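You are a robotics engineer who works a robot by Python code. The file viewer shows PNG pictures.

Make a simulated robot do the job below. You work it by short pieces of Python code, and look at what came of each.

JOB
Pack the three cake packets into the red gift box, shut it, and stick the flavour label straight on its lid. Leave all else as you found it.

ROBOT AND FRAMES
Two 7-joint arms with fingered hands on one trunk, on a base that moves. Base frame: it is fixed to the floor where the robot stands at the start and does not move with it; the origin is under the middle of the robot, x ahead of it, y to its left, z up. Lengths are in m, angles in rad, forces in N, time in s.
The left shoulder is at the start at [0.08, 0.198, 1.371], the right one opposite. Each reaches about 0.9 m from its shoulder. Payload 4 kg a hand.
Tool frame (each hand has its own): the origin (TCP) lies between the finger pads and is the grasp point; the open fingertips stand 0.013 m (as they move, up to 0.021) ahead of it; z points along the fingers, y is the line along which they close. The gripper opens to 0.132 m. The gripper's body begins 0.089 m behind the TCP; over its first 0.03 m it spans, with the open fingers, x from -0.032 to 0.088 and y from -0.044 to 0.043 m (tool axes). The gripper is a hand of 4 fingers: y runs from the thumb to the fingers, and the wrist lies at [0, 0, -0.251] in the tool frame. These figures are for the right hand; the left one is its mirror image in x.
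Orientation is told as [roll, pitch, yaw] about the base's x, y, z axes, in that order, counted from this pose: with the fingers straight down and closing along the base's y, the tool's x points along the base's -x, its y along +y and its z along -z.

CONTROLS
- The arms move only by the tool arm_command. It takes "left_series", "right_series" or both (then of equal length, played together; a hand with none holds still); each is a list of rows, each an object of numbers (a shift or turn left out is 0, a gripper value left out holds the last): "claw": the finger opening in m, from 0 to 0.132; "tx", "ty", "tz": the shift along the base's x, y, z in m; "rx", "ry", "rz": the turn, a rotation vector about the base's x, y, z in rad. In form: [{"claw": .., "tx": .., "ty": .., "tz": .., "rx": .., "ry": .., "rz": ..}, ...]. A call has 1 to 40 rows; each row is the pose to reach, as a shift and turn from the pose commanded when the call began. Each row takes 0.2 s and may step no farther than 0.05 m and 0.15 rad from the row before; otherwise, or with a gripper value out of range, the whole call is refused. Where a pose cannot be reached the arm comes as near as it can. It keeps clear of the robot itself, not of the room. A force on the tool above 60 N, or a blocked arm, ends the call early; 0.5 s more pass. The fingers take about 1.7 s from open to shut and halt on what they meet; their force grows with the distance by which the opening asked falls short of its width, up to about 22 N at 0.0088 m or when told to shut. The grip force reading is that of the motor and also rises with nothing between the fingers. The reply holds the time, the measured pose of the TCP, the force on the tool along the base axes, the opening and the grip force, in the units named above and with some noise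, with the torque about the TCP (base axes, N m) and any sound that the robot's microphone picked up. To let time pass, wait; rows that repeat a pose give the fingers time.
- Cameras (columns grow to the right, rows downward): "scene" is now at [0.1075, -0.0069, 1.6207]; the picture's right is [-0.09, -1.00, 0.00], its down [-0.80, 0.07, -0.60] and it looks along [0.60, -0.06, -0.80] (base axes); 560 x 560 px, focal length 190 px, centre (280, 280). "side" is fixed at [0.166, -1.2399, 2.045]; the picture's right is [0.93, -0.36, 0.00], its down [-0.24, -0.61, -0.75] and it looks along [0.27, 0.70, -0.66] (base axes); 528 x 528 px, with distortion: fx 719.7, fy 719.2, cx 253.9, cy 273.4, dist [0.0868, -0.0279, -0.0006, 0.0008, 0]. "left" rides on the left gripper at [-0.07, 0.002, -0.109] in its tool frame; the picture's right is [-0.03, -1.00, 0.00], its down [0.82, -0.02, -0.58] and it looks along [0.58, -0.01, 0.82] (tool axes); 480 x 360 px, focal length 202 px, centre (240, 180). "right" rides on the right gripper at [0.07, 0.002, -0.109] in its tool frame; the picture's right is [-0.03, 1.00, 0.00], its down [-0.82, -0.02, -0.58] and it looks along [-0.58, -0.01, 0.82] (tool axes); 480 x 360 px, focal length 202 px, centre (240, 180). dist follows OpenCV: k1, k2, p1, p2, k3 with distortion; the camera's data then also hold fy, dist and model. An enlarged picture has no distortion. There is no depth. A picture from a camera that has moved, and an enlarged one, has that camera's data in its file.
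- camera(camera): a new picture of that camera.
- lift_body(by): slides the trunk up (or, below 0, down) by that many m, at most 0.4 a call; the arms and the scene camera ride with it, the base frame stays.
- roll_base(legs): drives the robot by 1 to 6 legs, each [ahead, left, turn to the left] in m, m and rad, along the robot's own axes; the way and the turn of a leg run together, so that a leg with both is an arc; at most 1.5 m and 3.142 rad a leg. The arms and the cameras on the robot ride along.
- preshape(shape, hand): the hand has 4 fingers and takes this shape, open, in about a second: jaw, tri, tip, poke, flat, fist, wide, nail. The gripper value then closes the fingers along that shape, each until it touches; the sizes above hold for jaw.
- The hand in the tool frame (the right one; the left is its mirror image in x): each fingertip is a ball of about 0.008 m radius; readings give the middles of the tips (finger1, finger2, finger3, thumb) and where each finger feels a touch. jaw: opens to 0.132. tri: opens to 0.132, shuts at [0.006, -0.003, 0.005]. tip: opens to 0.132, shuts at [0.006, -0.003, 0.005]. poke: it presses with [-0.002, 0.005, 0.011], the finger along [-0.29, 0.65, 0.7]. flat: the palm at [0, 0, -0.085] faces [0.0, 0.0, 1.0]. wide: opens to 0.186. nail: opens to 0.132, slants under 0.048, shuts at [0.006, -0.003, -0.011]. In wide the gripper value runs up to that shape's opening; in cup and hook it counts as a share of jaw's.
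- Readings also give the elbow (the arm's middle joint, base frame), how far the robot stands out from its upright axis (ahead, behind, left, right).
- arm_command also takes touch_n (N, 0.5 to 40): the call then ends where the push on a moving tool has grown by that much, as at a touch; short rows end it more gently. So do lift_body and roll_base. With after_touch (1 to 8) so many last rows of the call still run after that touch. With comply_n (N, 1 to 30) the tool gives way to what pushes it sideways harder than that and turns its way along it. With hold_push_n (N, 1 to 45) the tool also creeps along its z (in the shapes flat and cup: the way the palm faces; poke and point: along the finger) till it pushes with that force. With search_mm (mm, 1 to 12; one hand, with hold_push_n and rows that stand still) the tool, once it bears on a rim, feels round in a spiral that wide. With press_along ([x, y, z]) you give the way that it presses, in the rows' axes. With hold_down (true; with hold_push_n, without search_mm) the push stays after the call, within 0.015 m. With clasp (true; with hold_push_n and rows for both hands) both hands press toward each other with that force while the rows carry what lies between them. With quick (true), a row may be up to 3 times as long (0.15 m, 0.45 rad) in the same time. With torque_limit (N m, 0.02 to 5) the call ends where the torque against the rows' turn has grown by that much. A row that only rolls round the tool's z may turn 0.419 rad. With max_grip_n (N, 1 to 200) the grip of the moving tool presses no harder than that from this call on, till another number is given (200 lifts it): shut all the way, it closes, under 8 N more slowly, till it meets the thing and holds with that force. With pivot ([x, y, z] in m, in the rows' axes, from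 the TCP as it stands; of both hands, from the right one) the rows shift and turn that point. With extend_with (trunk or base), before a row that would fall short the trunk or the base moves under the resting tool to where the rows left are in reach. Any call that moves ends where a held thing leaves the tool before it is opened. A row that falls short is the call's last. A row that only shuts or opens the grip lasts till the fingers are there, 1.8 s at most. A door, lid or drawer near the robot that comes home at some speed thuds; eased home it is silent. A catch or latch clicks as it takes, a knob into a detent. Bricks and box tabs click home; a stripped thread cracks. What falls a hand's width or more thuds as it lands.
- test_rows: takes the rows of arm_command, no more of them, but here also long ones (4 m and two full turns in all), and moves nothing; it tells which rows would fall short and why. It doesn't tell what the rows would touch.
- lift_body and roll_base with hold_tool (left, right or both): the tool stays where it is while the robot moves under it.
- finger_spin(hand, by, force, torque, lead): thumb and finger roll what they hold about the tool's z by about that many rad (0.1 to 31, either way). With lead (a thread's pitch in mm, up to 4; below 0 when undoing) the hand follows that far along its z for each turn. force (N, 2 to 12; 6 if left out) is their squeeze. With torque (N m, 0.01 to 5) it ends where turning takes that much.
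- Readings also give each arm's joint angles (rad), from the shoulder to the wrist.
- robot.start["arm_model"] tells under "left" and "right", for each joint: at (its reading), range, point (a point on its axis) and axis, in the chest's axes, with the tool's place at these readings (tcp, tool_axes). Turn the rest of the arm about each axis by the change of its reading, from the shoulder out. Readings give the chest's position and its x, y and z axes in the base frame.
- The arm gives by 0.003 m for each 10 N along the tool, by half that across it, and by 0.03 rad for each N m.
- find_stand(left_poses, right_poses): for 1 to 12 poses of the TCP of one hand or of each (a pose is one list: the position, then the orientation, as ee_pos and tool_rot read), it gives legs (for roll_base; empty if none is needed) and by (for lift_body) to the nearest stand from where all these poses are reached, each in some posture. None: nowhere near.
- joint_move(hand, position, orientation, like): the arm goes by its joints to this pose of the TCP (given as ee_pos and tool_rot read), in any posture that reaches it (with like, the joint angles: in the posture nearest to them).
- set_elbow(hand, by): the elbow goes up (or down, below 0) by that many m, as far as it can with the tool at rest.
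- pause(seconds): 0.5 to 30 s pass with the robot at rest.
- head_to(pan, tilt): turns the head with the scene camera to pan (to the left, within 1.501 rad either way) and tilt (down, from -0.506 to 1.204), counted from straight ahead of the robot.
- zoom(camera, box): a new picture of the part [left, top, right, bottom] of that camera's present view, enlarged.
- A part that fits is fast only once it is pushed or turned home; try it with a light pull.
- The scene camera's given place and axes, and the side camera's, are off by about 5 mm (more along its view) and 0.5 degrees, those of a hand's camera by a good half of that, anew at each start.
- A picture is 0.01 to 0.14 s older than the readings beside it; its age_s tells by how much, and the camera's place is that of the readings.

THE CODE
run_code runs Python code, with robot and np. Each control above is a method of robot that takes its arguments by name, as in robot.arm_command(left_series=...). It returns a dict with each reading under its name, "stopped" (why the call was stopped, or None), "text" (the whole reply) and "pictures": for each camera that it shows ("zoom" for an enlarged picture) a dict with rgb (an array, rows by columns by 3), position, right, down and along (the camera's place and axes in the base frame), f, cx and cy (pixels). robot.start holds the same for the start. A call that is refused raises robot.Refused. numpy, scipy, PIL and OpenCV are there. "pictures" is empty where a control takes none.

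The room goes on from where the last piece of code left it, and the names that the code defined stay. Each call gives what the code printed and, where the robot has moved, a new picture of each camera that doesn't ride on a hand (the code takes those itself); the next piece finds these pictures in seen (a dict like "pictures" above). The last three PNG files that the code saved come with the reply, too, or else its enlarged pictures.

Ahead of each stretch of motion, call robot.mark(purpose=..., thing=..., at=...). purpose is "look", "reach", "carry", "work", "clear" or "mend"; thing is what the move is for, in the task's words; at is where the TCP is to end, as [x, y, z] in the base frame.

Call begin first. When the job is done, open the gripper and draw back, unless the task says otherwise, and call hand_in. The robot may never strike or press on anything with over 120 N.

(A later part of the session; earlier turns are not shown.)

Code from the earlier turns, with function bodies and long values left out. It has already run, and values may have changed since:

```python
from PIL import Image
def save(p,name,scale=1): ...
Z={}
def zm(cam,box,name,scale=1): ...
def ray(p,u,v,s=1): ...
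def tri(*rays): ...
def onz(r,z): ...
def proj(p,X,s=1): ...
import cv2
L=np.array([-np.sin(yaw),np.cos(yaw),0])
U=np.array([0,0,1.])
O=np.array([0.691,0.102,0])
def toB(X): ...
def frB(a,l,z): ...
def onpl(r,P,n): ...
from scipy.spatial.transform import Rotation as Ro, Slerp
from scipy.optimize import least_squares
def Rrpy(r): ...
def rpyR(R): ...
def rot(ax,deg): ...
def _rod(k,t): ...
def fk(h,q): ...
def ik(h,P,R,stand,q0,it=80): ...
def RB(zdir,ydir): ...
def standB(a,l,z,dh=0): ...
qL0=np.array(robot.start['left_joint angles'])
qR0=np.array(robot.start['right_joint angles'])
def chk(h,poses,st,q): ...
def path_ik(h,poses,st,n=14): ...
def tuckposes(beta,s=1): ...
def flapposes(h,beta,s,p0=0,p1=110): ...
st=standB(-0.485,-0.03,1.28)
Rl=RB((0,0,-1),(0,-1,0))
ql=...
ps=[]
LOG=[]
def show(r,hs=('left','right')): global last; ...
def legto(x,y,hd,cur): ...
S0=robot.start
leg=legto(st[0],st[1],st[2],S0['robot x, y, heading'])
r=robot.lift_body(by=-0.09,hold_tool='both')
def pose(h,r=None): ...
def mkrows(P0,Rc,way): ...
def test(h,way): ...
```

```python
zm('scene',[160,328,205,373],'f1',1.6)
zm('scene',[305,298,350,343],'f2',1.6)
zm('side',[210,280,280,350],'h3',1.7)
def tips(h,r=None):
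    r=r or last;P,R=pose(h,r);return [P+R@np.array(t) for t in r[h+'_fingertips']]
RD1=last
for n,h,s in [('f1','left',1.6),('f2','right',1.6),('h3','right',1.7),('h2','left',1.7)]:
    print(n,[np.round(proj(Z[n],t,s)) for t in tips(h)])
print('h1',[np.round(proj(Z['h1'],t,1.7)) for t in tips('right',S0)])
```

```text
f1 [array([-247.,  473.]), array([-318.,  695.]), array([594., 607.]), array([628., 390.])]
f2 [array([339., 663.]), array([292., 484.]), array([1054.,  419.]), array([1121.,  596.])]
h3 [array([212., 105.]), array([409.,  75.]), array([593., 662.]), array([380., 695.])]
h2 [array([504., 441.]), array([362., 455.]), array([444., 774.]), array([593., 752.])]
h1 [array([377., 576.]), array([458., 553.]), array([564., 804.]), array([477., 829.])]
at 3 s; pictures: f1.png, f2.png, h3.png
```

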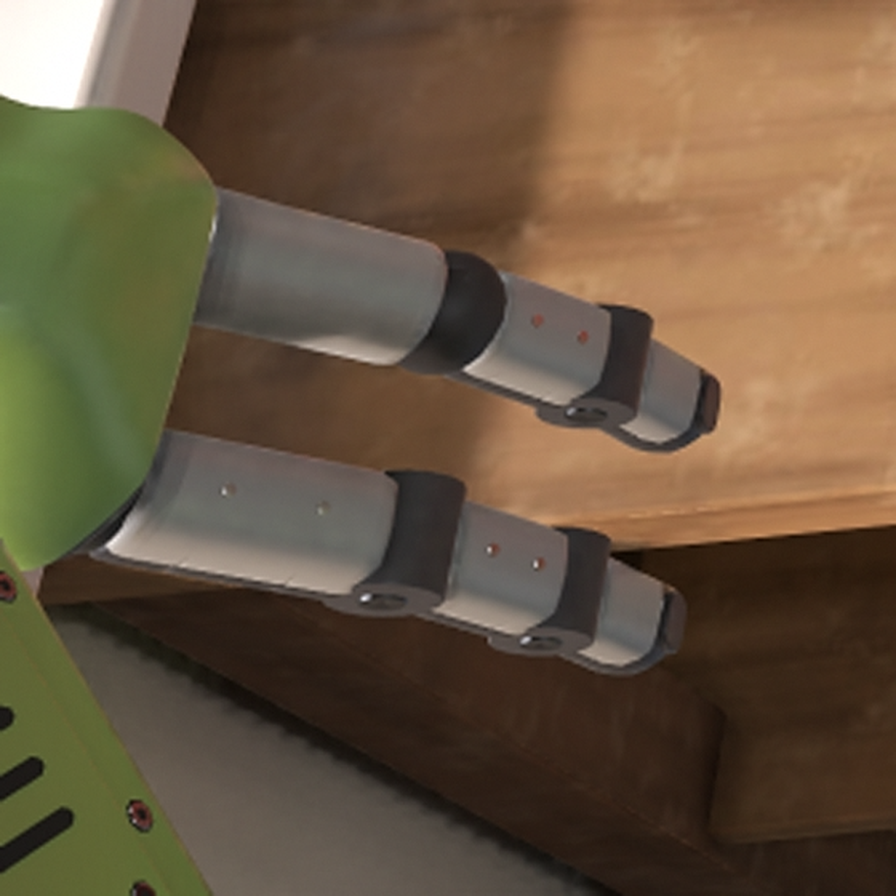

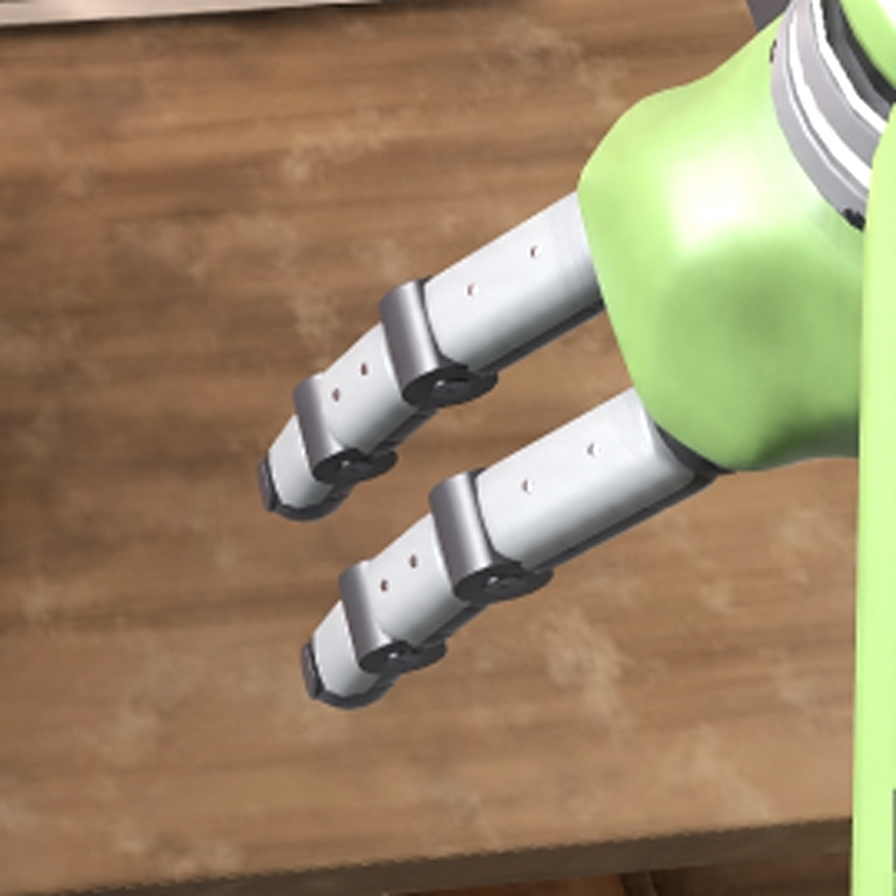

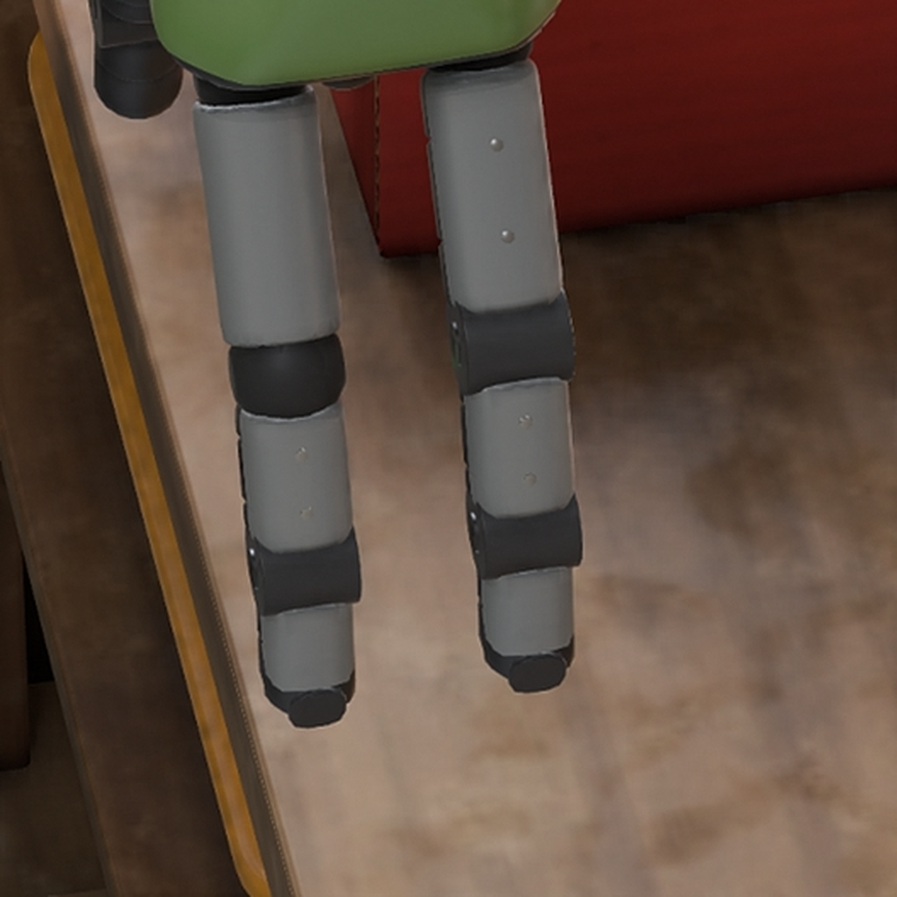

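```python
SC={'s1':1.5,'s2':1.5,'s3':1.5,'d1':1.6,'d2':1.6,'d3':1.6,'p1':1.6,'p2':1.7,'b1':1.6,'b2':1.6,'p3':1.6,'b3':1.6,'f1':1.6,'f2':1.6,'h1':1.7,'h2':1.7,'h3':1.7,'w1':1.6,'w2':1.7}
def camof(p):
    if 'cam' in p: return p['cam']
    return 'side' if np.linalg.norm(p['position']-np.array([0.166,-1.2399,2.045]))<0.01 else 'scene'
CAL={k:np.zeros(6) for k in ('scene','side','left','right')}
def fix(p,c=None):
    c=CAL[camof(p)] if c is None else c
    M=np.column_stack([p['right'],p['down'],p['along']]);M2=M@Ro.from_rotvec(c[3:]).as_matrix()
    q=dict(p);q['position']=p['position']+M@c[:3];q['right'],q['down'],q['along']=M2.T;return q
tl,tr,tr0=tips('left',RD1),tips('right',RD1),tips('right',S0)
known=[('f1',(634,627),tl[2]),('f1',(665,405),tl[3]),('f2',(352,668),tr[0]),('f2',(304,483),tr[1]),('h3',(526,641),tr[2]),('h3',(309,675),tr[3]),('h3',(138,76),tr[0]),
('h2',(386,735),tl[2]),('h2',(537,717),tl[3]),('h2',(445,400),tl[0]),('h2',(303,414),tl[1]),('h1',(441,820),tr0[3]),('h1',(531,795),tr0[2]),('h1',(345,563),tr0[0])]
ties={'FL':[('b1',(96,563)),('d2',(175,386)),('b3',(207,722))],
'FR':[('b1',(720,590)),('d2',(262,660)),('b3',(731,677))],
'FRbot':[('b1',(727,709)),('d2',(264,790)),('b3',(724,747))],
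'BLin':[('b1',(245,397)),('d2',(433,484)),('b3',(271,518))],
'lidL':[('b2',(173,374)),('p2',(408,152)),('b3',(189,260))],
'lidR':[('b2',(611,386)),('p2',(603,597)),('b3',(669,222))],
'flapL':[('b2',(35,422)),('p2',(339,107)),('p3',(503,227))],
'flapR':[('b2',(774,443)),('d2',(595,531)),('b3',(835,256))],
'purFL':[('p1',(172,683)),('p2',(92,360)),('p3',(192,743))],
'pursF':[('p1',(337,700)),('p2',(115,448)),('p3',(366,731))],
'pursB':[('p1',(395,541)),('p2',(303,432)),('p3',(399,551))],
'yelsB':[('p1',(402,162)),('p2',(735,298)),('p3',(324,131))],
'yelsB2':[('p2',(815,420)),('p3',(543,97))],
'trayBL':[('p1',(335,115)),('p2',(805,253)),('p3',(235,75))],
'trayFL':[('p1',(25,773)),('p3',(52,855))],
'trayFR':[('p1',(655,825)),('p3',(718,818))],
'pinksB':[('p1',(543,347)),('p3',(501,318))],
'pinksF':[('p1',(478,487)),('p3',(472,482))],
'pinksFb':[('p1',(488,526)),('p3',(480,516))],
'pursFb':[('p1',(350,731)),('p3',(380,763))],
'labFL':[('s3',(399,422)),('d3',(106,264))],'labFR':[('s3',(575,429)),('d3',(191,474))],'labBL':[('s3',(379,261)),('d3',(442,212))],'labBR':[('s3',(544,267)),('d3',(539,417))],
'cardTL':[('s1',(59,132)),('d1',(429,42))],'cardTR':[('s1',(756,157)),('d1',(652,451))]}
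def dist(r,X): o,d=r; v=X-o; return v-d*(v@d)
def resid(x):
    C={'scene':x[:6],'side':x[6:12]};F={n:fix(Z[n],C[camof(Z[n])]) for n in SC};res=[]
    for n,uv,X in known: res+=list(dist(ray(F[n],*uv,SC[n]),X)/0.001)
    for k,ob in ties.items():
        rs=[ray(F[n],*uv,SC[n]) for n,uv in ob];X,_=tri(*rs)
        for r_ in rs: res+=list(dist(r_,X)/0.0007)
    for c in C.values(): res+=list(c[:2]/0.005)+[c[2]/0.01]+list(c[3:]/0.009)
    return np.array(res)
sol=least_squares(resid,np.zeros(12),x_scale=0.005,loss='soft_l1');print(sol.x,np.sqrt(np.mean(sol.fun**2)))
CAL['scene'],CAL['side']=sol.x[:6],sol.x[6:]
PT={}
for k,ob in ties.items():
    X,e=tri(*[ray(fix(Z[n]),*uv,SC[n]) for n,uv in ob]);PT[k]=X;print(k,toB(X),e)
print([round(np.linalg.norm(dist(ray(fix(Z[n]),*uv,SC[n]),X)),4) for n,uv,X in known])
```

```text
[-0.0007 -0.0028 -0.0038 -0.0007 -0.002   0.0076 -0.0037 -0.0043  0.004
 -0.0054  0.0099 -0.0087] 0.47214095958011565
FL [-0.0521  0.1191  0.8627] 0.0009
FR [-0.0554 -0.101   0.8663] 0.0037
FRbot [-0.0535 -0.0998  0.7823] 0.0017
BLin [0.0831 0.1081 0.7851] 0.0015
lidL [0.0863 0.106  0.9986] 0.0011
lidR [ 0.0849 -0.0889  0.9998] 0.0005
flapL [0.0864 0.1778 0.9658] 0.001
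flapR [ 0.0837 -0.1598  0.9688] 0.0017
purFL [0.0446 0.2957 0.8058] 0.0005
pursF [0.0418 0.2506 0.8062] 0.0027
pursB [0.0972 0.2499 0.8041] 0.0013
yelsB [0.2391 0.2866 0.8062] 0.0009
yelsB2 [0.2454 0.2235 0.8053] 0.0003
trayBL [0.2718 0.3207 0.7938] 0.0017
trayFL [0.022  0.332  0.7946] 0.0008
trayFR [0.0194 0.1643 0.7845] 0.0017
pinksB [0.1714 0.2293 0.8017] 0.0011
pinksF [0.1144 0.2307 0.8076] 0.0004
pinksFb [0.1126 0.2322 0.7926] 0.0002
pursFb [0.0415 0.2516 0.7911] 0.0002
labFL [ 0.1254 -0.4403  0.8567] 0.0001
labFR [ 0.1234 -0.5173  0.8578] 0.0
labBL [ 0.2251 -0.4429  0.8579] 0.0004
labBR [ 0.2233 -0.5195  0.8587] 0.0003
cardTL [0.2737 0.0699 1.0467] 0.0003
cardTR [ 0.261  -0.3502  1.0479] 0.001
[np.float64(0.0009), np.float64(0.0005), np.float64(0.0009), np.float64(0.0006), np.float64(0.0014), np.float64(0.001), np.float64(0.0004), np.float64(0.0005), np.float64(0.0007), np.float64(0.0006), np.float64(0.0003), np.float64(0.0013), np.float64(0.0005), np.float64(0.0005)]
at 3 s; pictures: none, as the robot has not moved
```

```python
def pz(n,uv,z): return toB(onz(ray(fix(Z[n]),*uv,SC[n]),z))
pk={'pur':[(192,743),(225,563),(655,540),(640,716)],'pink':[(223,491),(258,326),(672,320),(655,477)],'yel':[(300,277),(307,135),(705,80),None]}
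for k,uvs in pk.items():
    print(k,[np.round(pz('p3',uv,0.8055)[:2],4) for uv in uvs if uv])
for k,uv in {'FLo':(207,722),'FLi':(224,716),'FRi':(709,670),'FRo':(731,677),'BLo':(222,433),'BLi':(240,433),'BRi':(682,398),'BRo':(697,396)}.items(): print(k,pz('b3',uv,0.865))
print('tray in',[np.round(pz('p3',uv,0.794)[:2],4) for uv in [(85,826),(254,94),(771,70),(688,796)]])
r=robot.camera(camera='right'); pr=r['pictures']['right']; pr['cam']='right'; Z['r1']=pr; SC['r1']=2; save(pr,'r1.png',2)
r=robot.camera(camera='left'); pl=r['pictures']['left']; pl['cam']='left'; Z['l1']=pl; SC['l1']=2; save(pl,'l1.png',2)
print([np.round(proj(pr,t,2)) for t in tips('right')],[np.round(proj(pl,t,2)) for t in tips('left')])
for k in ['FL','FR','FRbot','labFL','labFR']: print(k,np.round(proj(pr,PT[k],2)))
```

```text
pur [array([0.0449, 0.2959]), array([0.0974, 0.295 ]), array([0.0927, 0.1803]), array([0.0408, 0.1806])]
pink [array([0.1199, 0.2987]), array([0.1728, 0.2966]), array([0.1629, 0.1803]), array([0.1123, 0.1816])]
yel [array([0.1884, 0.2869]), array([0.2386, 0.2914]), array([0.2468, 0.1761])]
FLo [-0.0534  0.1188  0.865 ]
FLi [-0.0515  0.1118  0.865 ]
FRi [-0.0517 -0.0918  0.865 ]
FRo [-0.0557 -0.1007  0.865 ]
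BLo [0.0857 0.1175 0.865 ]
BLi [0.0848 0.1092 0.865 ]
BRi [ 0.0827 -0.0952  0.865 ]
BRo [ 0.0831 -0.1022  0.865 ]
tray in [array([0.0298, 0.3248]), array([0.2642, 0.3139]), array([0.2573, 0.1595]), array([0.0224, 0.1696])]
[array([720., 278.]), array([690., 371.]), array([276., 378.]), array([238., 286.])] [array([237., 274.]), array([271., 373.]), array([690., 381.]), array([727., 288.])]
FL [1208.  318.]
FR [820. 324.]
FRbot [742. 269.]
labFL [311. 512.]
labFR [219. 513.]
at 3 s; pictures: r1.png, l1.png
```

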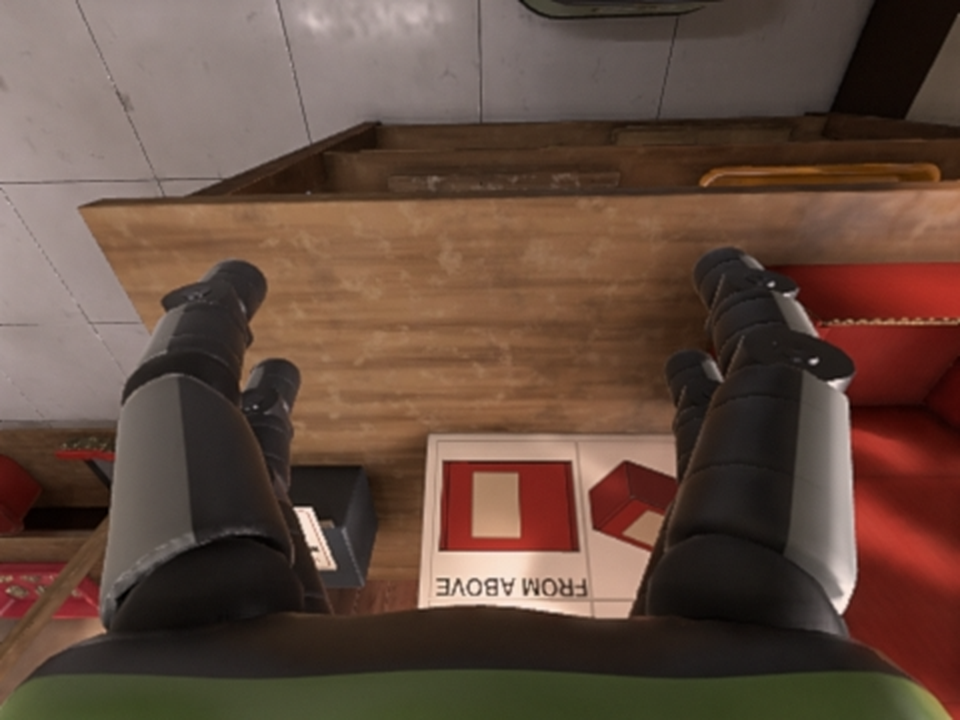

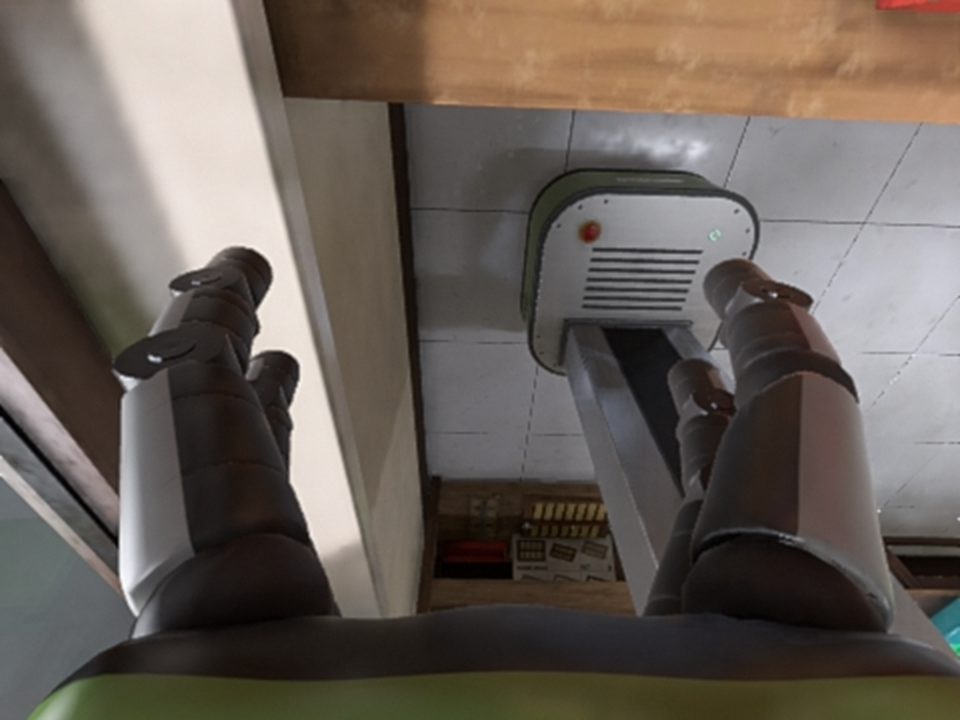

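```python
PKw={'pur':(frB(0.069,0.238,0.806),-8.2-2.2),'pink':(frB(0.142,0.2393,0.806),-8.2-4.3),'yel':(frB(0.2176,0.2316,0.806),-8.2+4.1)}
O=frB(0.015,0.0083,0); yaw=np.radians(-8.75)
A=np.array([np.cos(yaw),np.sin(yaw),0]);L=np.array([-np.sin(yaw),np.cos(yaw),0])
for k in PKw: print(k,toB(PKw[k][0]),PKw[k][1]+8.75)
for k in ['FL','FR','lidL','lidR','flapL','flapR','labFL','labFR','labBL','labBR']: print(k,toB(PT[k]))
print('table edge',pz('r1',(80,208),0.782),pz('r1',(900,194),0.782),'base front',pz('r1',(620,17),0.03),pz('r1',(620,17),0.25), pz('l1',(620,171),0.05),pz('l1',(620,186),0.29))
print('sill',pz('l1',(232,0),0.83),pz('l1',(360,615),0.83),'robot',toB([0.208,0.1385,0]))
P,R=pose('right')
for uv in [(500,580),(398,656),(352,668),(690,440)]:
    X=onpl(ray(fix(Z['f2']),*uv,1.6),P+R@np.array([0.027 if uv[0] in(500,398) else 0.018,0,0]),R[:,0]);print(R.T@(X-P))
P,R=pose('left')
for uv in [(175,65),(190,205),(768,50),(715,135),(245,150),(550,240)]:
    X=onpl(ray(fix(Z['h2']),*uv,1.7),P,R[:,1]);print('L',R.T@(X-P))
Pp=frB(0.0685,0,0)
for k,uv in {'tuckTL':(215,137),'tuckTR':(615,110),'sideL':(174,180),'sideR':(656,140),'fR root':(672,233),'fR tip':(835,256),'fR2':(828,314),'fR3':(770,360),'fR4':(720,384),'hR':(668,395),'hL':(245,431),'fL2':(58,376),'fLroot':(192,270)}.items(): print(k,toB(onpl(ray(fix(Z['b3']),*uv,1.6),Pp,A)))
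print('tuck top',toB(tri(ray(fix(Z['b3']),215,137,1.6),ray(fix(Z['d2']),470,38,1.6))[0]),toB(tri(ray(fix(Z['b3']),468,120,1.6),ray(fix(Z['b2']),392,247,1.6))[0]))
```

```text
pur [0.0518 0.2302 0.806 ] -1.6499999999999986
pink [0.1248 0.2322 0.806 ] -3.75
yel [0.2004 0.2252 0.806 ] 4.65
FL [-0.0682  0.1102  0.8627]
FR [-0.0693 -0.11    0.8663]
lidL [0.0704 0.0984 0.9986]
lidR [ 0.0708 -0.0965  0.9998]
flapL [0.0698 0.1701 0.9658]
flapR [ 0.0703 -0.1674  0.9688]
labFL [ 0.1147 -0.4475  0.8567]
labFR [ 0.1134 -0.5246  0.8578]
labBL [ 0.2144 -0.4492  0.8579]
labBR [ 0.2134 -0.5257  0.8587]
table edge [-0.1176 -0.5689  0.782 ] [-0.1182 -0.0228  0.782 ] base front [-0.2755 -0.0233  0.03  ] [-0.2565 -0.082   0.25  ] [-0.2753 -0.0142  0.05  ] [-0.2593  0.058   0.29  ]
sill [-0.0822  0.4216  0.83  ] [-0.6702  0.4474  0.83  ] robot [-0.4979 -0.0458  0.    ]
[ 0.027   0.0603 -0.051 ]
[ 0.027   0.0724 -0.0204]
[0.018  0.0738 0.0071]
[ 0.018   0.032  -0.0813]
L [ 0.0481  0.     -0.1384]
L [ 0.0475  0.     -0.1011]
L [-0.0926 -0.     -0.1268]
L [-0.079  -0.     -0.1055]
L [ 0.0335 -0.     -0.1142]
L [-0.0378  0.     -0.0816]
tuckTL [0.0685 0.0734 1.0774]
tuckTR [ 0.0685 -0.0756  1.0763]
sideL [0.0685 0.0933 1.0538]
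sideR [ 0.0685 -0.091   1.0567]
fR root [ 0.0685 -0.0975  0.9956]
fR tip [ 0.0685 -0.1668  0.9704]
fR2 [ 0.0685 -0.1669  0.9265]
fR3 [ 0.0685 -0.1428  0.8924]
fR4 [ 0.0685 -0.1203  0.8751]
hR [ 0.0685 -0.0962  0.869 ]
hL [0.0685 0.0989 0.867 ]
fL2 [0.0685 0.1693 0.9249]
fLroot [0.0685 0.098  0.995 ]
tuck top [0.0696 0.0737 1.0755] [ 0.0514 -0.0194  1.0936]
at 3 s; pictures: none, as the robot has not moved
```

```python
from scipy.interpolate import PchipInterpolator, CubicSpline
from matplotlib.path import Path as MPath
HZ=0.866; LIDL=0.133; TUCK=0.077; HA=0.0695; CW=0.097
def handpts(h,w):
    s=1 if h=='right' else -1; t=w/0.132; out=[]
    ch=np.array([[0.030,-0.093],[0.040+0.020*t,-0.042-0.009*t],[0.026+0.0464*t,-0.013-0.007*t],[0.008+w/2,0.005]]);rr=[0.012,0.011,0.009,0.008]
    for x in (0.018,-0.018):
        for sy in (1,-1):
            for i in range(3):
                for u in (0,0.33,0.66): p=ch[i]*(1-u)+ch[i+1]*u; out.append([x,sy*p[0],p[1],rr[i]*(1-u)+rr[i+1]*u])
            out.append([x,sy*ch[3,0],ch[3,1],0.008])
    for z in (-0.1,-0.12,-0.14):
        for x in (-0.02,0,0.02):
            for y in (-0.029,0,0.029): out.append([x,y,z,0.016])
    for z in (-0.11,-0.13):
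        for y in (-0.008,0.008): out.append([-s*0.04,y,z,0.011])
    for x in (0.04,0.055): out.append([s*x,0,-0.122,0.008])
    out.append([s*0.078,0,-0.118,0.018])
    out+= [[0,0,-0.17,0.04],[0,0,-0.2,0.045],[0,0,-0.251,0.06]]
    return np.array(out)
def sdbox(X,c,hw):
    q=np.abs(X-np.array(c))-np.array(hw);return np.linalg.norm(np.maximum(q,0),axis=1)+np.minimum(q.max(1),0)
def sdpoly(X,o,u,v,poly,th=0.0015):
    n=np.cross(u,v);d=X-o;p=np.c_[d@u,d@v];poly=np.array(poly);best=np.full(len(X),9.)
    for a,b in zip(poly,np.roll(poly,-1,0)):
        t=np.clip((p-a)@(b-a)/((b-a)@(b-a)),0,1);best=np.minimum(best,np.linalg.norm(p-a-t[:,None]*(b-a),axis=1))
    best[MPath(poly).contains_points(p)]=0
    return np.hypot(best,d@n)-th
FLAP=[(0,0.001),(0.012,0.002),(0.025,0.009),(0.047,0.027),(0.071,0.059),(0.071,0.103),(0,0.129)]
TK=[(0,-0.093),(0.057,-0.093),(0.071,-0.087),(TUCK,-0.074),(TUCK,0.074),(0.071,0.087),(0.057,0.093),(0,0.093)]
def panels(lid=90,fl=0,fr=0,tk=0):
    th=np.radians(lid);e=np.array([-np.cos(th),0,np.sin(th)]);n=np.array([-np.sin(th),0,-np.cos(th)]);l=np.array([0,1.,0]);h=np.array([HA,0,HZ])
    c=lambda d:np.cos(np.radians(d));s=lambda d:np.sin(np.radians(d))
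    return {'lid':(h,e,l,[(0,-CW),(LIDL,-CW),(LIDL,CW),(0,CW)]),'flapL':(h+CW*l,c(fl)*l+s(fl)*n,e,FLAP),'flapR':(h-CW*l,-c(fr)*l+s(fr)*n,e,FLAP),'tuck':(h+LIDL*e,c(tk)*e+s(tk)*n,l,TK)}
def wB(X): d=X-O; return np.c_[d@A,d@L,d[:,2]]
def clear(h,P,R,w,st=(90,0,0,0),extra=None,skip=()):
    hp=handpts(h,w)
    if extra is not None: hp=np.vstack([hp,extra])
    X=wB(P+hp[:,:3]@R.T);r=hp[:,3];D={}
    D['table']=sdbox(X,(0.135,-0.05,0.4),(0.253,0.52,0.382))
    D['front']=sdbox(X,(-0.0675,0,0.824),(0.002,0.11,0.042));D['back']=sdbox(X,(0.0695,0,0.824),(0.002,0.11,0.042))
    D['wallL']=sdbox(X,(0,0.1058,0.824),(0.07,0.0045,0.042));D['wallR']=sdbox(X,(0,-0.1058,0.824),(0.07,0.0045,0.042))
    D['sill']=sdbox(X,(0,0.52,0.81),(1,0.11,0.025));D['disp']=sdbox(X,(0.2,-0.487,0.819),(0.055,0.06,0.037))
    D['card']=sdpoly(X,np.array([0.105,0,0.782]),np.array([0.497,0,0.868]),np.array([0,1.,0]),[(0,-0.36),(0.306,-0.36),(0.306,0.065),(0,0.065)],0.004)
    for k,v in panels(*st).items(): D[k]=sdpoly(X,*v)
    return {k:float((v-r).min()) for k,v in D.items() if k not in skip}
def pathclear(h,way,st=(90,0,0,0),extra=None,skip=(),lim=0.02):
    m={}
    for i,(P,R,w) in enumerate(way):
        for k,v in clear(h,P,R,w,st[i] if isinstance(st,list) else st,extra,skip).items():
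            if v<m.get(k,(9,))[0]: m[k]=(round(v,4),i)
    print(h,len(way),'rows; near:',{k:v for k,v in m.items() if v[0]<lim})
def spline(keys,ds=0.035,dr=0.135,n=None,ease=True):
    # keys: (P,R,claw); smooth path through them
    Ps=np.array([k[0] for k in keys]);ws=np.array([k[2] for k in keys],float)
    seg=[max(np.linalg.norm(Ps[i+1]-Ps[i])/ds,Ro.from_matrix(keys[i+1][1]@keys[i][1].T).magnitude()/dr,0.3) for i in range(len(keys)-1)]
    t=np.r_[0,np.cumsum(seg)];f=PchipInterpolator(t,Ps);g=PchipInterpolator(t,ws);sl=Slerp(t,Ro.from_matrix([k[1] for k in keys]))
    N=n or int(np.ceil(t[-1]+(1 if ease else 0)))
    while True:
        u=np.arange(1,N+1)/N
        if ease and N>2:
            v=np.ones(N);v[0]=0.6;v[-1]=0.45;u=np.cumsum(v)/v.sum()
        tt=np.clip(u*t[-1],0,t[-1]);way=[(f(x),sl(x).as_matrix(),float(np.clip(g(x),0,0.132))) for x in tt]
        al=[keys[0]]+way
        if max(np.linalg.norm(b[0]-a[0]) for a,b in zip(al,al[1:]))<0.049 and max(Ro.from_matrix(b[1]@a[1].T).magnitude() for a,b in zip(al,al[1:]))<0.148: return way
        N+=1
def mkrows(P0,Rc,way):
    rows=[];prev=np.zeros(3)
    for P,R,c in way:
        d=P-P0;w=Ro.from_matrix(R@Rc.T).as_rotvec();n=np.linalg.norm(w)
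        if n>2 and w@prev<0: w=w/n*(n-2*np.pi)
        prev=w
        row=dict(tx=float(d[0]),ty=float(d[1]),tz=float(d[2]),rx=float(w[0]),ry=float(w[1]),rz=float(w[2]))
        if c is not None: row['claw']=float(c)
        rows.append(row)
    return rows
CMD={}
def sync(h,w=None): P,R=pose(h); CMD[h]=(P,R,CMD[h][2] if (w is None and h in CMD) else (w if w is not None else 0.132))
def tst(**ways):
    r=robot.test_rows(**{h+'_series':mkrows(CMD[h][0],CMD[h][1],w) for h,w in ways.items()});print('\n'.join(l for l in r['text'].split('\n') if 'fingertips at' not in l))
def go(left=None,right=None,**kw):
    ways={h:w for h,w in (('left',left),('right',right)) if w}
    r=robot.arm_command(**{h+'_series':mkrows(CMD[h][0],CMD[h][1],w) for h,w in ways.items()},**kw);show(r,tuple(ways))
    ex=[l for l in r['text'].split('\n') if not any(l.startswith(p) for p in ('t:','left_','right_','trunk travel','robot x','stands out','chest','head pan'))]
    if ex: print('  >>',ex)
    for h,w in ways.items():
        P,R=pose(h);e=P-w[-1][0];er=Ro.from_matrix(R@w[-1][1].T).magnitude();print('  err',h,np.round([e@A,e@L,e[2]],4),round(er,3))
        if r['stopped'] or np.linalg.norm(e)>0.008 or er>0.06: sync(h,w[-1][2])
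        else: CMD[h]=w[-1]
    return r
def mark(p,thing,at): robot.mark(purpose=p,thing=thing,at=[float(round(v,4)) for v in at])
def cam(h,name,s=2):
    p=robot.camera(camera=h)['pictures'][h];p['cam']=h;Z[name]=p;SC[name]=s;save(p,name+'.png',s);return p
def zm(c,box,name,scale=1.6):
    p=robot.zoom(camera=c,box=box)['pictures']['zoom'];p['cam']=c;Z[name]=p;SC[name]=scale;save(p,name+'.png',scale);return p
mark('reach','cake packets',frB(-0.08,0.31,0.952))
r=robot.roll_base(legs=[[0.09,0,0]]);show(r);print(r['robot x, y, heading'],r['chest position'])
sync('left');sync('right')
def RLd(deg): return rot(U,deg)@RB((0,0,-1),(0,-1,0))
way=spline([CMD['left'],(frB(-0.04,0.28,0.92),RLd(90),0.132),(frB(0.01,0.24,0.865),RLd(10),0.132),(frB(0.025,0.231,0.845),RLd(-1.65),0.132)])
pathclear('left',way);tst(left=way)
```

```text
Traceback (most recent call last):
  File "code16", line 2, in <module>
    from matplotlib.path import Path as MPath
ModuleNotFoundError: No module named 'matplotlib'
at 3 s; pictures: none, as the robot has not moved
```

```python
HZ=0.866; LIDL=0.133; TUCK=0.077; HA=0.0695; CW=0.097
def handpts(h,w):
    s=1 if h=='right' else -1; t=w/0.132; out=[]
    ch=np.array([[0.030,-0.093],[0.040+0.020*t,-0.042-0.009*t],[0.026+0.0464*t,-0.013-0.007*t],[0.008+w/2,0.005]]);rr=[0.012,0.011,0.009,0.008]
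    for x in (0.018,-0.018):
        for sy in (1,-1):
            for i in range(3):
                for u in (0,0.33,0.66): p=ch[i]*(1-u)+ch[i+1]*u; out.append([x,sy*p[0],p[1],rr[i]*(1-u)+rr[i+1]*u])
            out.append([x,sy*ch[3,0],ch[3,1],0.008])
    for z in (-0.1,-0.12,-0.14):
        for x in (-0.02,0,0.02):
            for y in (-0.029,0,0.029): out.append([x,y,z,0.016])
    for z in (-0.11,-0.13):
        for y in (-0.008,0.008): out.append([-s*0.04,y,z,0.011])
    for x in (0.04,0.055): out.append([s*x,0,-0.122,0.008])
    out.append([s*0.078,0,-0.118,0.018])
    out+= [[0,0,-0.17,0.04],[0,0,-0.2,0.045],[0,0,-0.251,0.06]]
    return np.array(out)
def sdbox(X,c,hw):
    q=np.abs(X-np.array(c))-np.array(hw);return np.linalg.norm(np.maximum(q,0),axis=1)+np.minimum(q.max(1),0)
def sdpoly(X,o,u,v,poly,th=0.0015):
    n=np.cross(u,v);d=X-o;p=np.c_[d@u,d@v];poly=np.array(poly,float);best=np.full(len(X),9.);cr=[]
    for a,b in zip(poly,np.roll(poly,-1,0)):
        t=np.clip((p-a)@(b-a)/((b-a)@(b-a)),0,1);best=np.minimum(best,np.linalg.norm(p-a-t[:,None]*(b-a),axis=1))
        cr.append((b-a)[0]*(p-a)[:,1]-(b-a)[1]*(p-a)[:,0])
    cr=np.array(cr);best[(cr>=0).all(0)|(cr<=0).all(0)]=0
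    return np.hypot(best,d@n)-th
FLAP=[(0,0.001),(0.012,0.002),(0.025,0.009),(0.047,0.027),(0.071,0.059),(0.071,0.103),(0,0.129)]
TK=[(0,-0.093),(0.057,-0.093),(0.071,-0.087),(TUCK,-0.074),(TUCK,0.074),(0.071,0.087),(0.057,0.093),(0,0.093)]
def panels(lid=90,fl=0,fr=0,tk=0):
    th=np.radians(lid);e=np.array([-np.cos(th),0,np.sin(th)]);n=np.array([-np.sin(th),0,-np.cos(th)]);l=np.array([0,1.,0]);h=np.array([HA,0,HZ])
    c=lambda d:np.cos(np.radians(d));s=lambda d:np.sin(np.radians(d))
    return {'lid':(h,e,l,[(0,-CW),(LIDL,-CW),(LIDL,CW),(0,CW)]),'flapL':(h+CW*l,c(fl)*l+s(fl)*n,e,FLAP),'flapR':(h-CW*l,-c(fr)*l+s(fr)*n,e,FLAP),'tuck':(h+LIDL*e,c(tk)*e+s(tk)*n,l,TK)}
def wB(X): d=X-O; return np.c_[d@A,d@L,d[:,2]]
def clear(h,P,R,w,st=(90,0,0,0),extra=None,skip=()):
    hp=handpts(h,w)
    if extra is not None: hp=np.vstack([hp,extra])
    X=wB(P+hp[:,:3]@R.T);r=hp[:,3];D={}
    D['table']=sdbox(X,(0.135,-0.05,0.4),(0.253,0.52,0.382))
    D['front']=sdbox(X,(-0.0675,0,0.824),(0.002,0.11,0.042));D['back']=sdbox(X,(0.0695,0,0.824),(0.002,0.11,0.042))
    D['wallL']=sdbox(X,(0,0.1058,0.824),(0.07,0.0045,0.042));D['wallR']=sdbox(X,(0,-0.1058,0.824),(0.07,0.0045,0.042))
    D['sill']=sdbox(X,(0,0.52,0.81),(1,0.11,0.025));D['disp']=sdbox(X,(0.2,-0.487,0.819),(0.055,0.06,0.037))
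    D['card']=sdpoly(X,np.array([0.105,0,0.782]),np.array([0.497,0,0.868]),np.array([0,1.,0]),[(0,-0.36),(0.306,-0.36),(0.306,0.065),(0,0.065)],0.004)
    for k,v in panels(*st).items(): D[k]=sdpoly(X,*v)
    return {k:float((v-r).min()) for k,v in D.items() if k not in skip}
def pathclear(h,way,st=(90,0,0,0),extra=None,skip=(),lim=0.02):
    m={}
    for i,(P,R,w) in enumerate(way):
        for k,v in clear(h,P,R,w,st[i] if isinstance(st,list) else st,extra,skip).items():
            if v<m.get(k,(9,))[0]: m[k]=(round(v,4),i)
    print(h,len(way),'rows; near:',{k:v for k,v in m.items() if v[0]<lim})
def spline(keys,ds=0.035,dr=0.135,n=None,ease=True):
    Ps=np.array([k[0] for k in keys]);ws=np.array([k[2] for k in keys],float)
    seg=[max(np.linalg.norm(Ps[i+1]-Ps[i])/ds,Ro.from_matrix(keys[i+1][1]@keys[i][1].T).magnitude()/dr,0.3) for i in range(len(keys)-1)]
    t=np.r_[0,np.cumsum(seg)];f=PchipInterpolator(t,Ps);g=PchipInterpolator(t,ws);sl=Slerp(t,Ro.from_matrix([k[1] for k in keys]))
    N=n or int(np.ceil(t[-1]+(1 if ease else 0)))
    while True:
        u=np.arange(1,N+1)/N
        if ease and N>2:
            v=np.ones(N);v[0]=0.6;v[-1]=0.45;u=np.cumsum(v)/v.sum()
        tt=np.clip(u*t[-1],0,t[-1]);way=[(f(x),sl(x).as_matrix(),float(np.clip(g(x),0,0.132))) for x in tt]
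        al=[keys[0]]+way
        if max(np.linalg.norm(b[0]-a[0]) for a,b in zip(al,al[1:]))<0.049 and max(Ro.from_matrix(b[1]@a[1].T).magnitude() for a,b in zip(al,al[1:]))<0.148: return way
        N+=1
def mkrows(P0,Rc,way):
    rows=[];prev=np.zeros(3)
    for P,R,c in way:
        d=P-P0;w=Ro.from_matrix(R@Rc.T).as_rotvec();n=np.linalg.norm(w)
        if n>2 and w@prev<0: w=w/n*(n-2*np.pi)
        prev=w
        row=dict(tx=float(d[0]),ty=float(d[1]),tz=float(d[2]),rx=float(w[0]),ry=float(w[1]),rz=float(w[2]))
        if c is not None: row['claw']=float(c)
        rows.append(row)
    return rows
CMD={}
def sync(h,w=None): P,R=pose(h); CMD[h]=(P,R,CMD[h][2] if (w is None and h in CMD) else (w if w is not None else 0.132))
def tst(**ways):
    r=robot.test_rows(**{h+'_series':mkrows(CMD[h][0],CMD[h][1],w) for h,w in ways.items()});print('\n'.join(l for l in r['text'].split('\n') if 'fingertips at' not in l))
def go(left=None,right=None,**kw):
    ways={h:w for h,w in (('left',left),('right',right)) if w}
    r=robot.arm_command(**{h+'_series':mkrows(CMD[h][0],CMD[h][1],w) for h,w in ways.items()},**kw);show(r,tuple(ways))
    ex=[l for l in r['text'].split('\n') if not any(l.startswith(p) for p in ('t:','left_','right_','trunk travel','robot x','stands out','chest','head pan'))]
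    if ex: print('  >>',ex)
    for h,w in ways.items():
        P,R=pose(h);e=P-w[-1][0];er=Ro.from_matrix(R@w[-1][1].T).magnitude();print('  err',h,np.round([e@A,e@L,e[2]],4),round(er,3))
        if r['stopped'] or np.linalg.norm(e)>0.008 or er>0.06: sync(h,w[-1][2])
        else: CMD[h]=w[-1]
    return r
def mark(p,thing,at): robot.mark(purpose=p,thing=thing,at=[float(round(v,4)) for v in at])
def cam(h,name,s=2):
    p=robot.camera(camera=h)['pictures'][h];p['cam']=h;Z[name]=p;SC[name]=s;save(p,name+'.png',s);return p
def zm(c,box,name,scale=1.6):
    p=robot.zoom(camera=c,box=box)['pictures']['zoom'];p['cam']=c;Z[name]=p;SC[name]=scale;save(p,name+'.png',scale);return p
mark('reach','cake packets',frB(-0.08,0.31,0.952))
r=robot.roll_base(legs=[[0.09,0,0]]);show(r);print(r['robot x, y, heading'],r['chest position'])
sync('left');sync('right')
def RLd(deg): return rot(U,deg)@RB((0,0,-1),(0,-1,0))
way=spline([CMD['left'],(frB(-0.04,0.28,0.92),RLd(90),0.132),(frB(0.01,0.24,0.865),RLd(10),0.132),(frB(0.025,0.231,0.845),RLd(-1.65),0.132)])
pathclear('left',way);tst(left=way)
```

```text
t 4.9 stopped: None
  left B [-0.0838  0.3112  0.9517] rpy [ 0.   0.2 -8.1] F [0.0, -0.2, 0.3] T [0.01, 0.03, -0.01] w 0.1317 g 0.0 q [ 0.56 -0.62  1.05  1.63  1.85  2.86  2.86]
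  right B [-0.0255 -0.298   0.9531] rpy [ 0.1  0.3 -8.3] F [-0.4, 0.1, 0.4] T [0.02, -0.02, 0.0] w 0.1318 g 0.0 q [ 0.2  -0.67  1.2   1.47  2.01  2.68  0.24]
[0.3012, 0.1257, -0.143] [0.3001, 0.1275, 1.3681]
left 25 rows; near: {}
every row is in reach
at 5 s; pictures: scene, side
```

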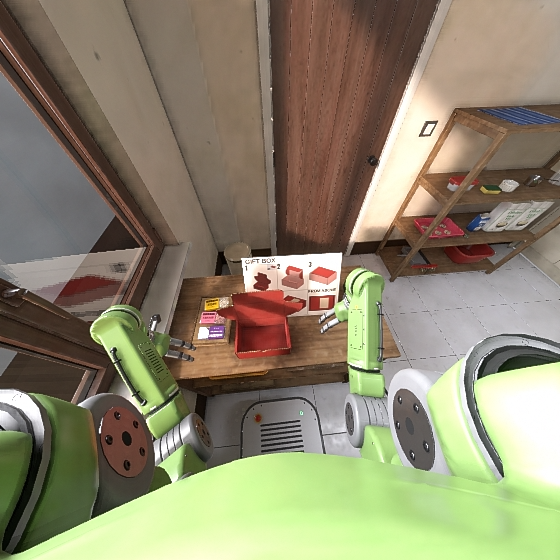

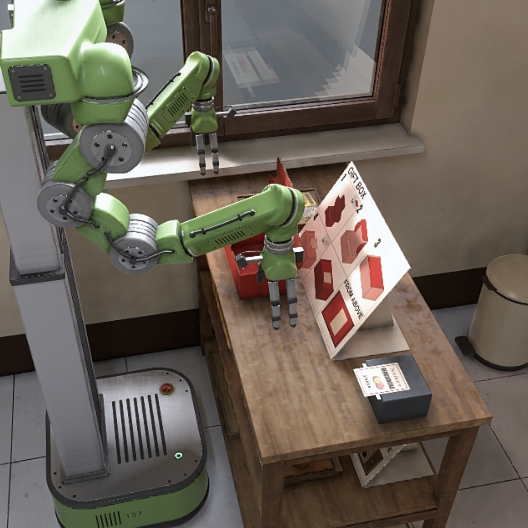

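```python
zm('scene',[190,292,242,344],'p4')
mark('reach','purple cake packet',frB(0.052,0.230,0.806))
go(left=way)
p=cam('left','l2')
def pkcorn(k,z=0.806):
    c,y=PKw[k];Rz=rot(U,y);return [np.array([c[0],c[1],z])+Rz@np.array([sx*0.026,sy*0.058,0]) for sx,sy in ((-1,1),(1,1),(1,-1),(-1,-1))]
def overlay(name,polys,pts=(),out=None):
    im=np.array(Image.open(name+'.png').convert('RGB'));p=fix(Z[name]);s=SC[name]
    for pl in polys:
        uv=np.array([proj(p,X,s) for X in pl]);cv2.polylines(im,[np.int32(uv*16)],True,(0,255,255),1,cv2.LINE_AA,4)
    for X in pts: cv2.circle(im,tuple(np.int32(proj(p,X,s))),4,(0,255,0),1)
    Image.fromarray(im).save((out or name)+'.png')
overlay('l2',[pkcorn(k) for k in PKw],tips('left'));overlay('p4',[pkcorn(k) for k in PKw])
```

```text
t 10.4 stopped: None
  left B [0.0241 0.2302 0.8456] rpy [ -0.1   0.  169.7] F [-0.6, 0.6, -0.4] T [0.02, 0.0, -0.02] w 0.1317 g 0.0 q [ 0.2  -0.42  1.    1.1   2.44  2.07  0.64]
  >> ["left joints allow a turn about the tool's z of: [3.665, -2.443]"]
  err left [-0.0009 -0.0008  0.0006] 0.003
at 10 s; pictures: scene, side, l2.png, p4.png
```

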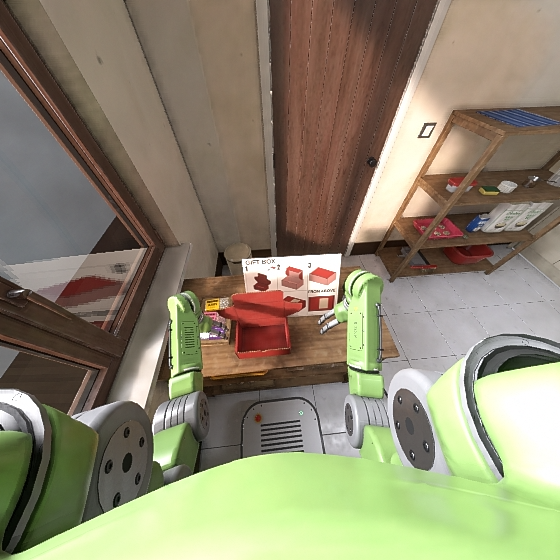

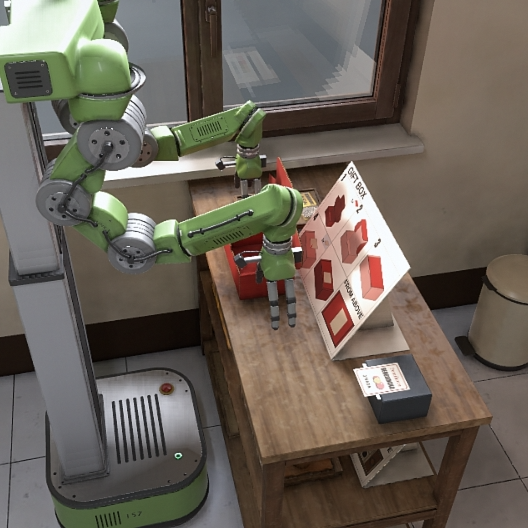

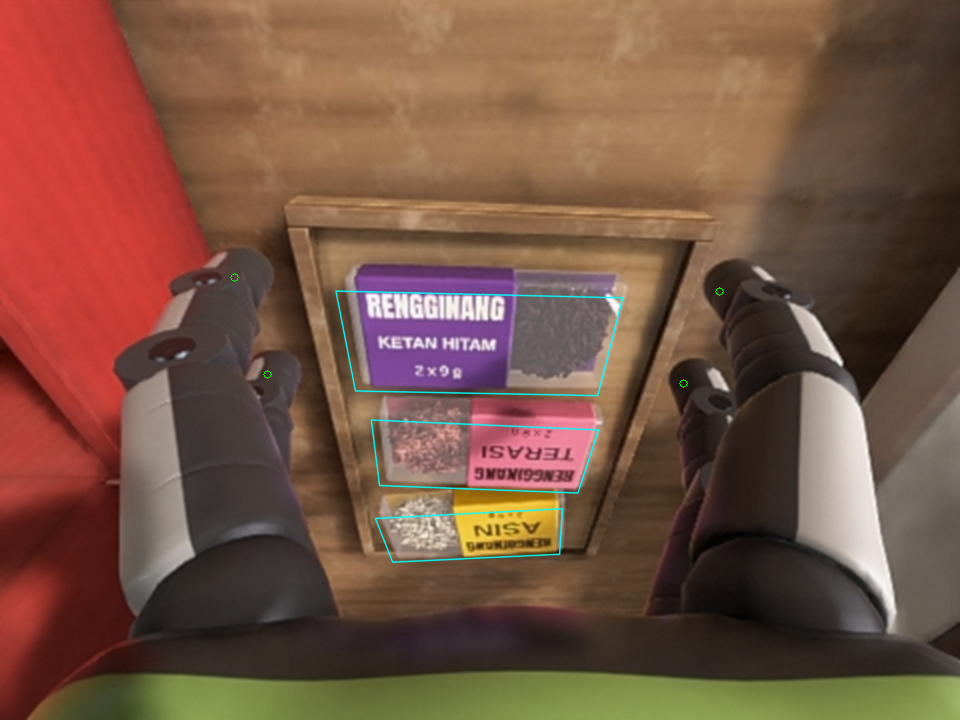

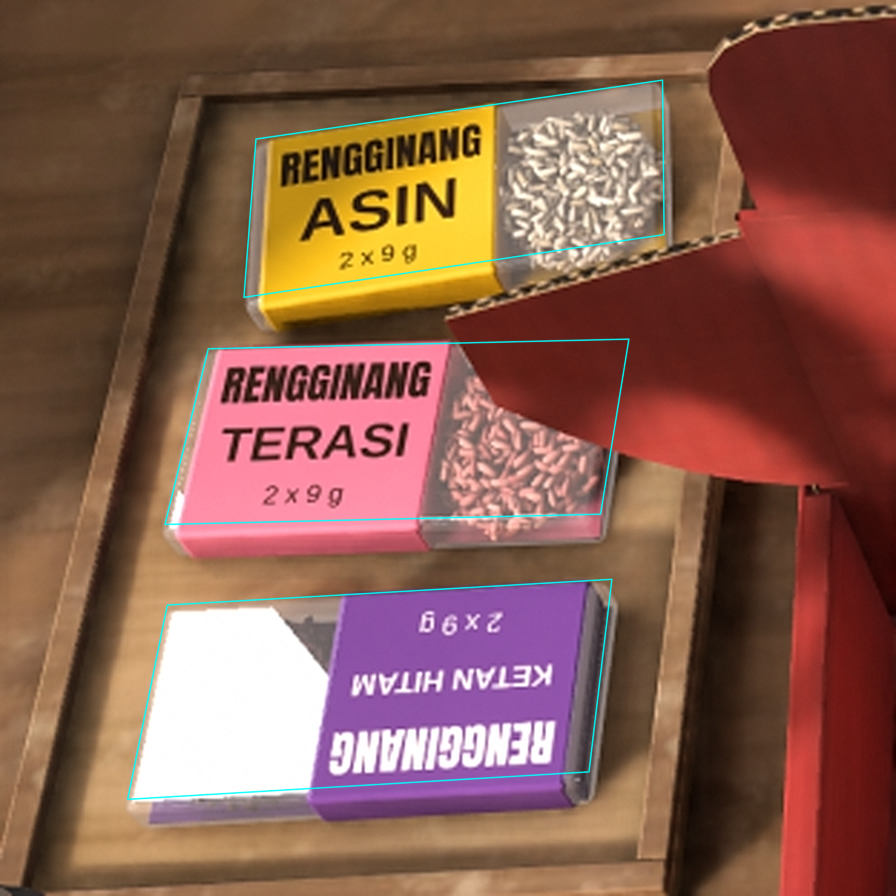

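```python
def pkpose(k,z):
    c,y=PKw[k];return np.array([c[0],c[1],z]),RLd(y+8.75)
P,R=pkpose('pur',0.806)
way=spline([CMD['left'],(P+0.02*U-0.004*A,R,0.129),(P,R,0.127)],ds=0.015)
pathclear('left',way)
go(left=way,touch_n=4)
if not last['stopped']:
    go(left=[(P,R,0.104)]*2,max_grip_n=4)
    print(last['left_fingertips'])
cam('left','l3');
```

```text
left 5 rows; near: {'table': (0.011, 4), 'flapL': (0.0139, 1)}
t 13.3 stopped: stopped in row 5 (left hand): the force on the tool changed by as much as was asked; the commanded pose now lies on the row's line, as far along as the tool got
  left B [0.051  0.23   0.8088] rpy [ -0.1   0.  169.7] F [-1.6, 0.1, 0.7] T [-0.07, 0.04, -0.01] w 0.1275 g 0.1 q [ 0.18 -0.25  0.85  0.99  2.52  1.93  0.72]
  left_touch [[-0.0186, 0.0724, 0.0118], [0.0175, 0.0721, 0.0121], None, None]
  >> ["left joints allow a turn about the tool's z of: [3.84, -2.269]", "stopped in row 5 (left hand): the force on the tool changed by as much as was asked; the commanded pose now lies on the row's line, as far along as the tool got"]
  err left [-0.0008 -0.0003  0.0028] 0.002
at 13 s; pictures: scene, side, l3.png
```

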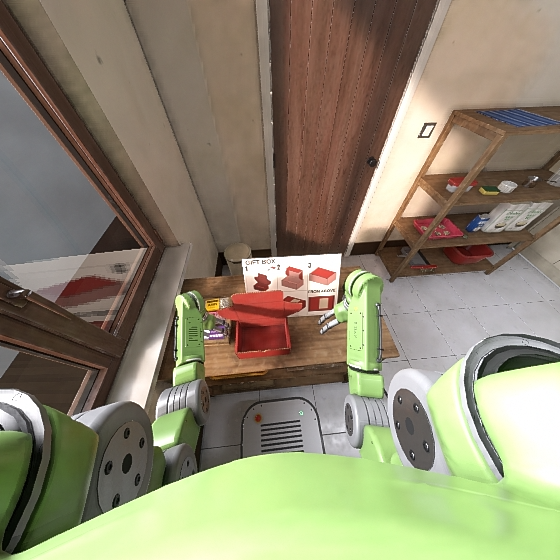

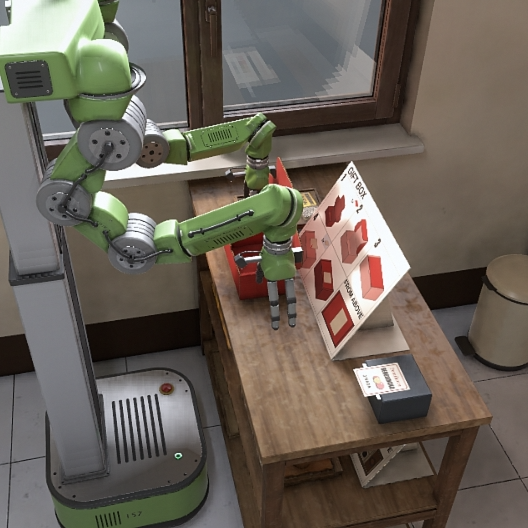

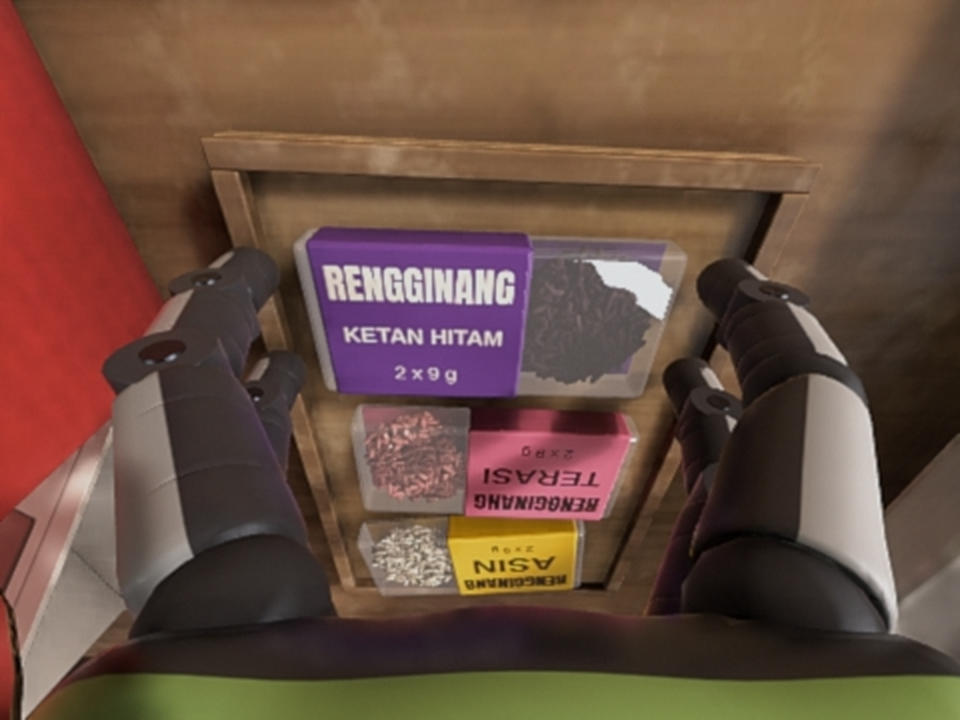

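```python
print(last['left_fingertips'])
zm('left',[130,90,370,270],'l3z',2)
CAL['left']=np.array([-0.0015,0,0,0,0,0.])
for k,ob in {'sF':[('l3',(531,250)),('l2',(515,294)),('p4',(308,790))],'sB':[('l3',(518,396)),('l2',(507,389)),('p4',(345,596))],'trayFR':[('l3',(203,139)),('l2',(285,207))],'trayFL':[('l3',(820,168)),('l2',(718,222))]}.items():
    X,e=tri(*[ray(fix(Z[n]),*uv,SC[n]) for n,uv in ob]);print(k,toB(X),e)
```

```text
[[-0.0176, 0.0726, 0.0047], [0.0185, 0.072, 0.0049], [0.0181, -0.0717, 0.0055], [-0.0179, -0.0718, 0.0059]]
sF [0.0231 0.2428 0.8094] 0.0044
sB [0.0803 0.2431 0.8002] 0.0005
trayFR [-0.0036  0.1521  0.7884] 0.0004
trayFL [0.0035 0.3276 0.7877] 0.0018
at 13 s; pictures: l3z.png
```

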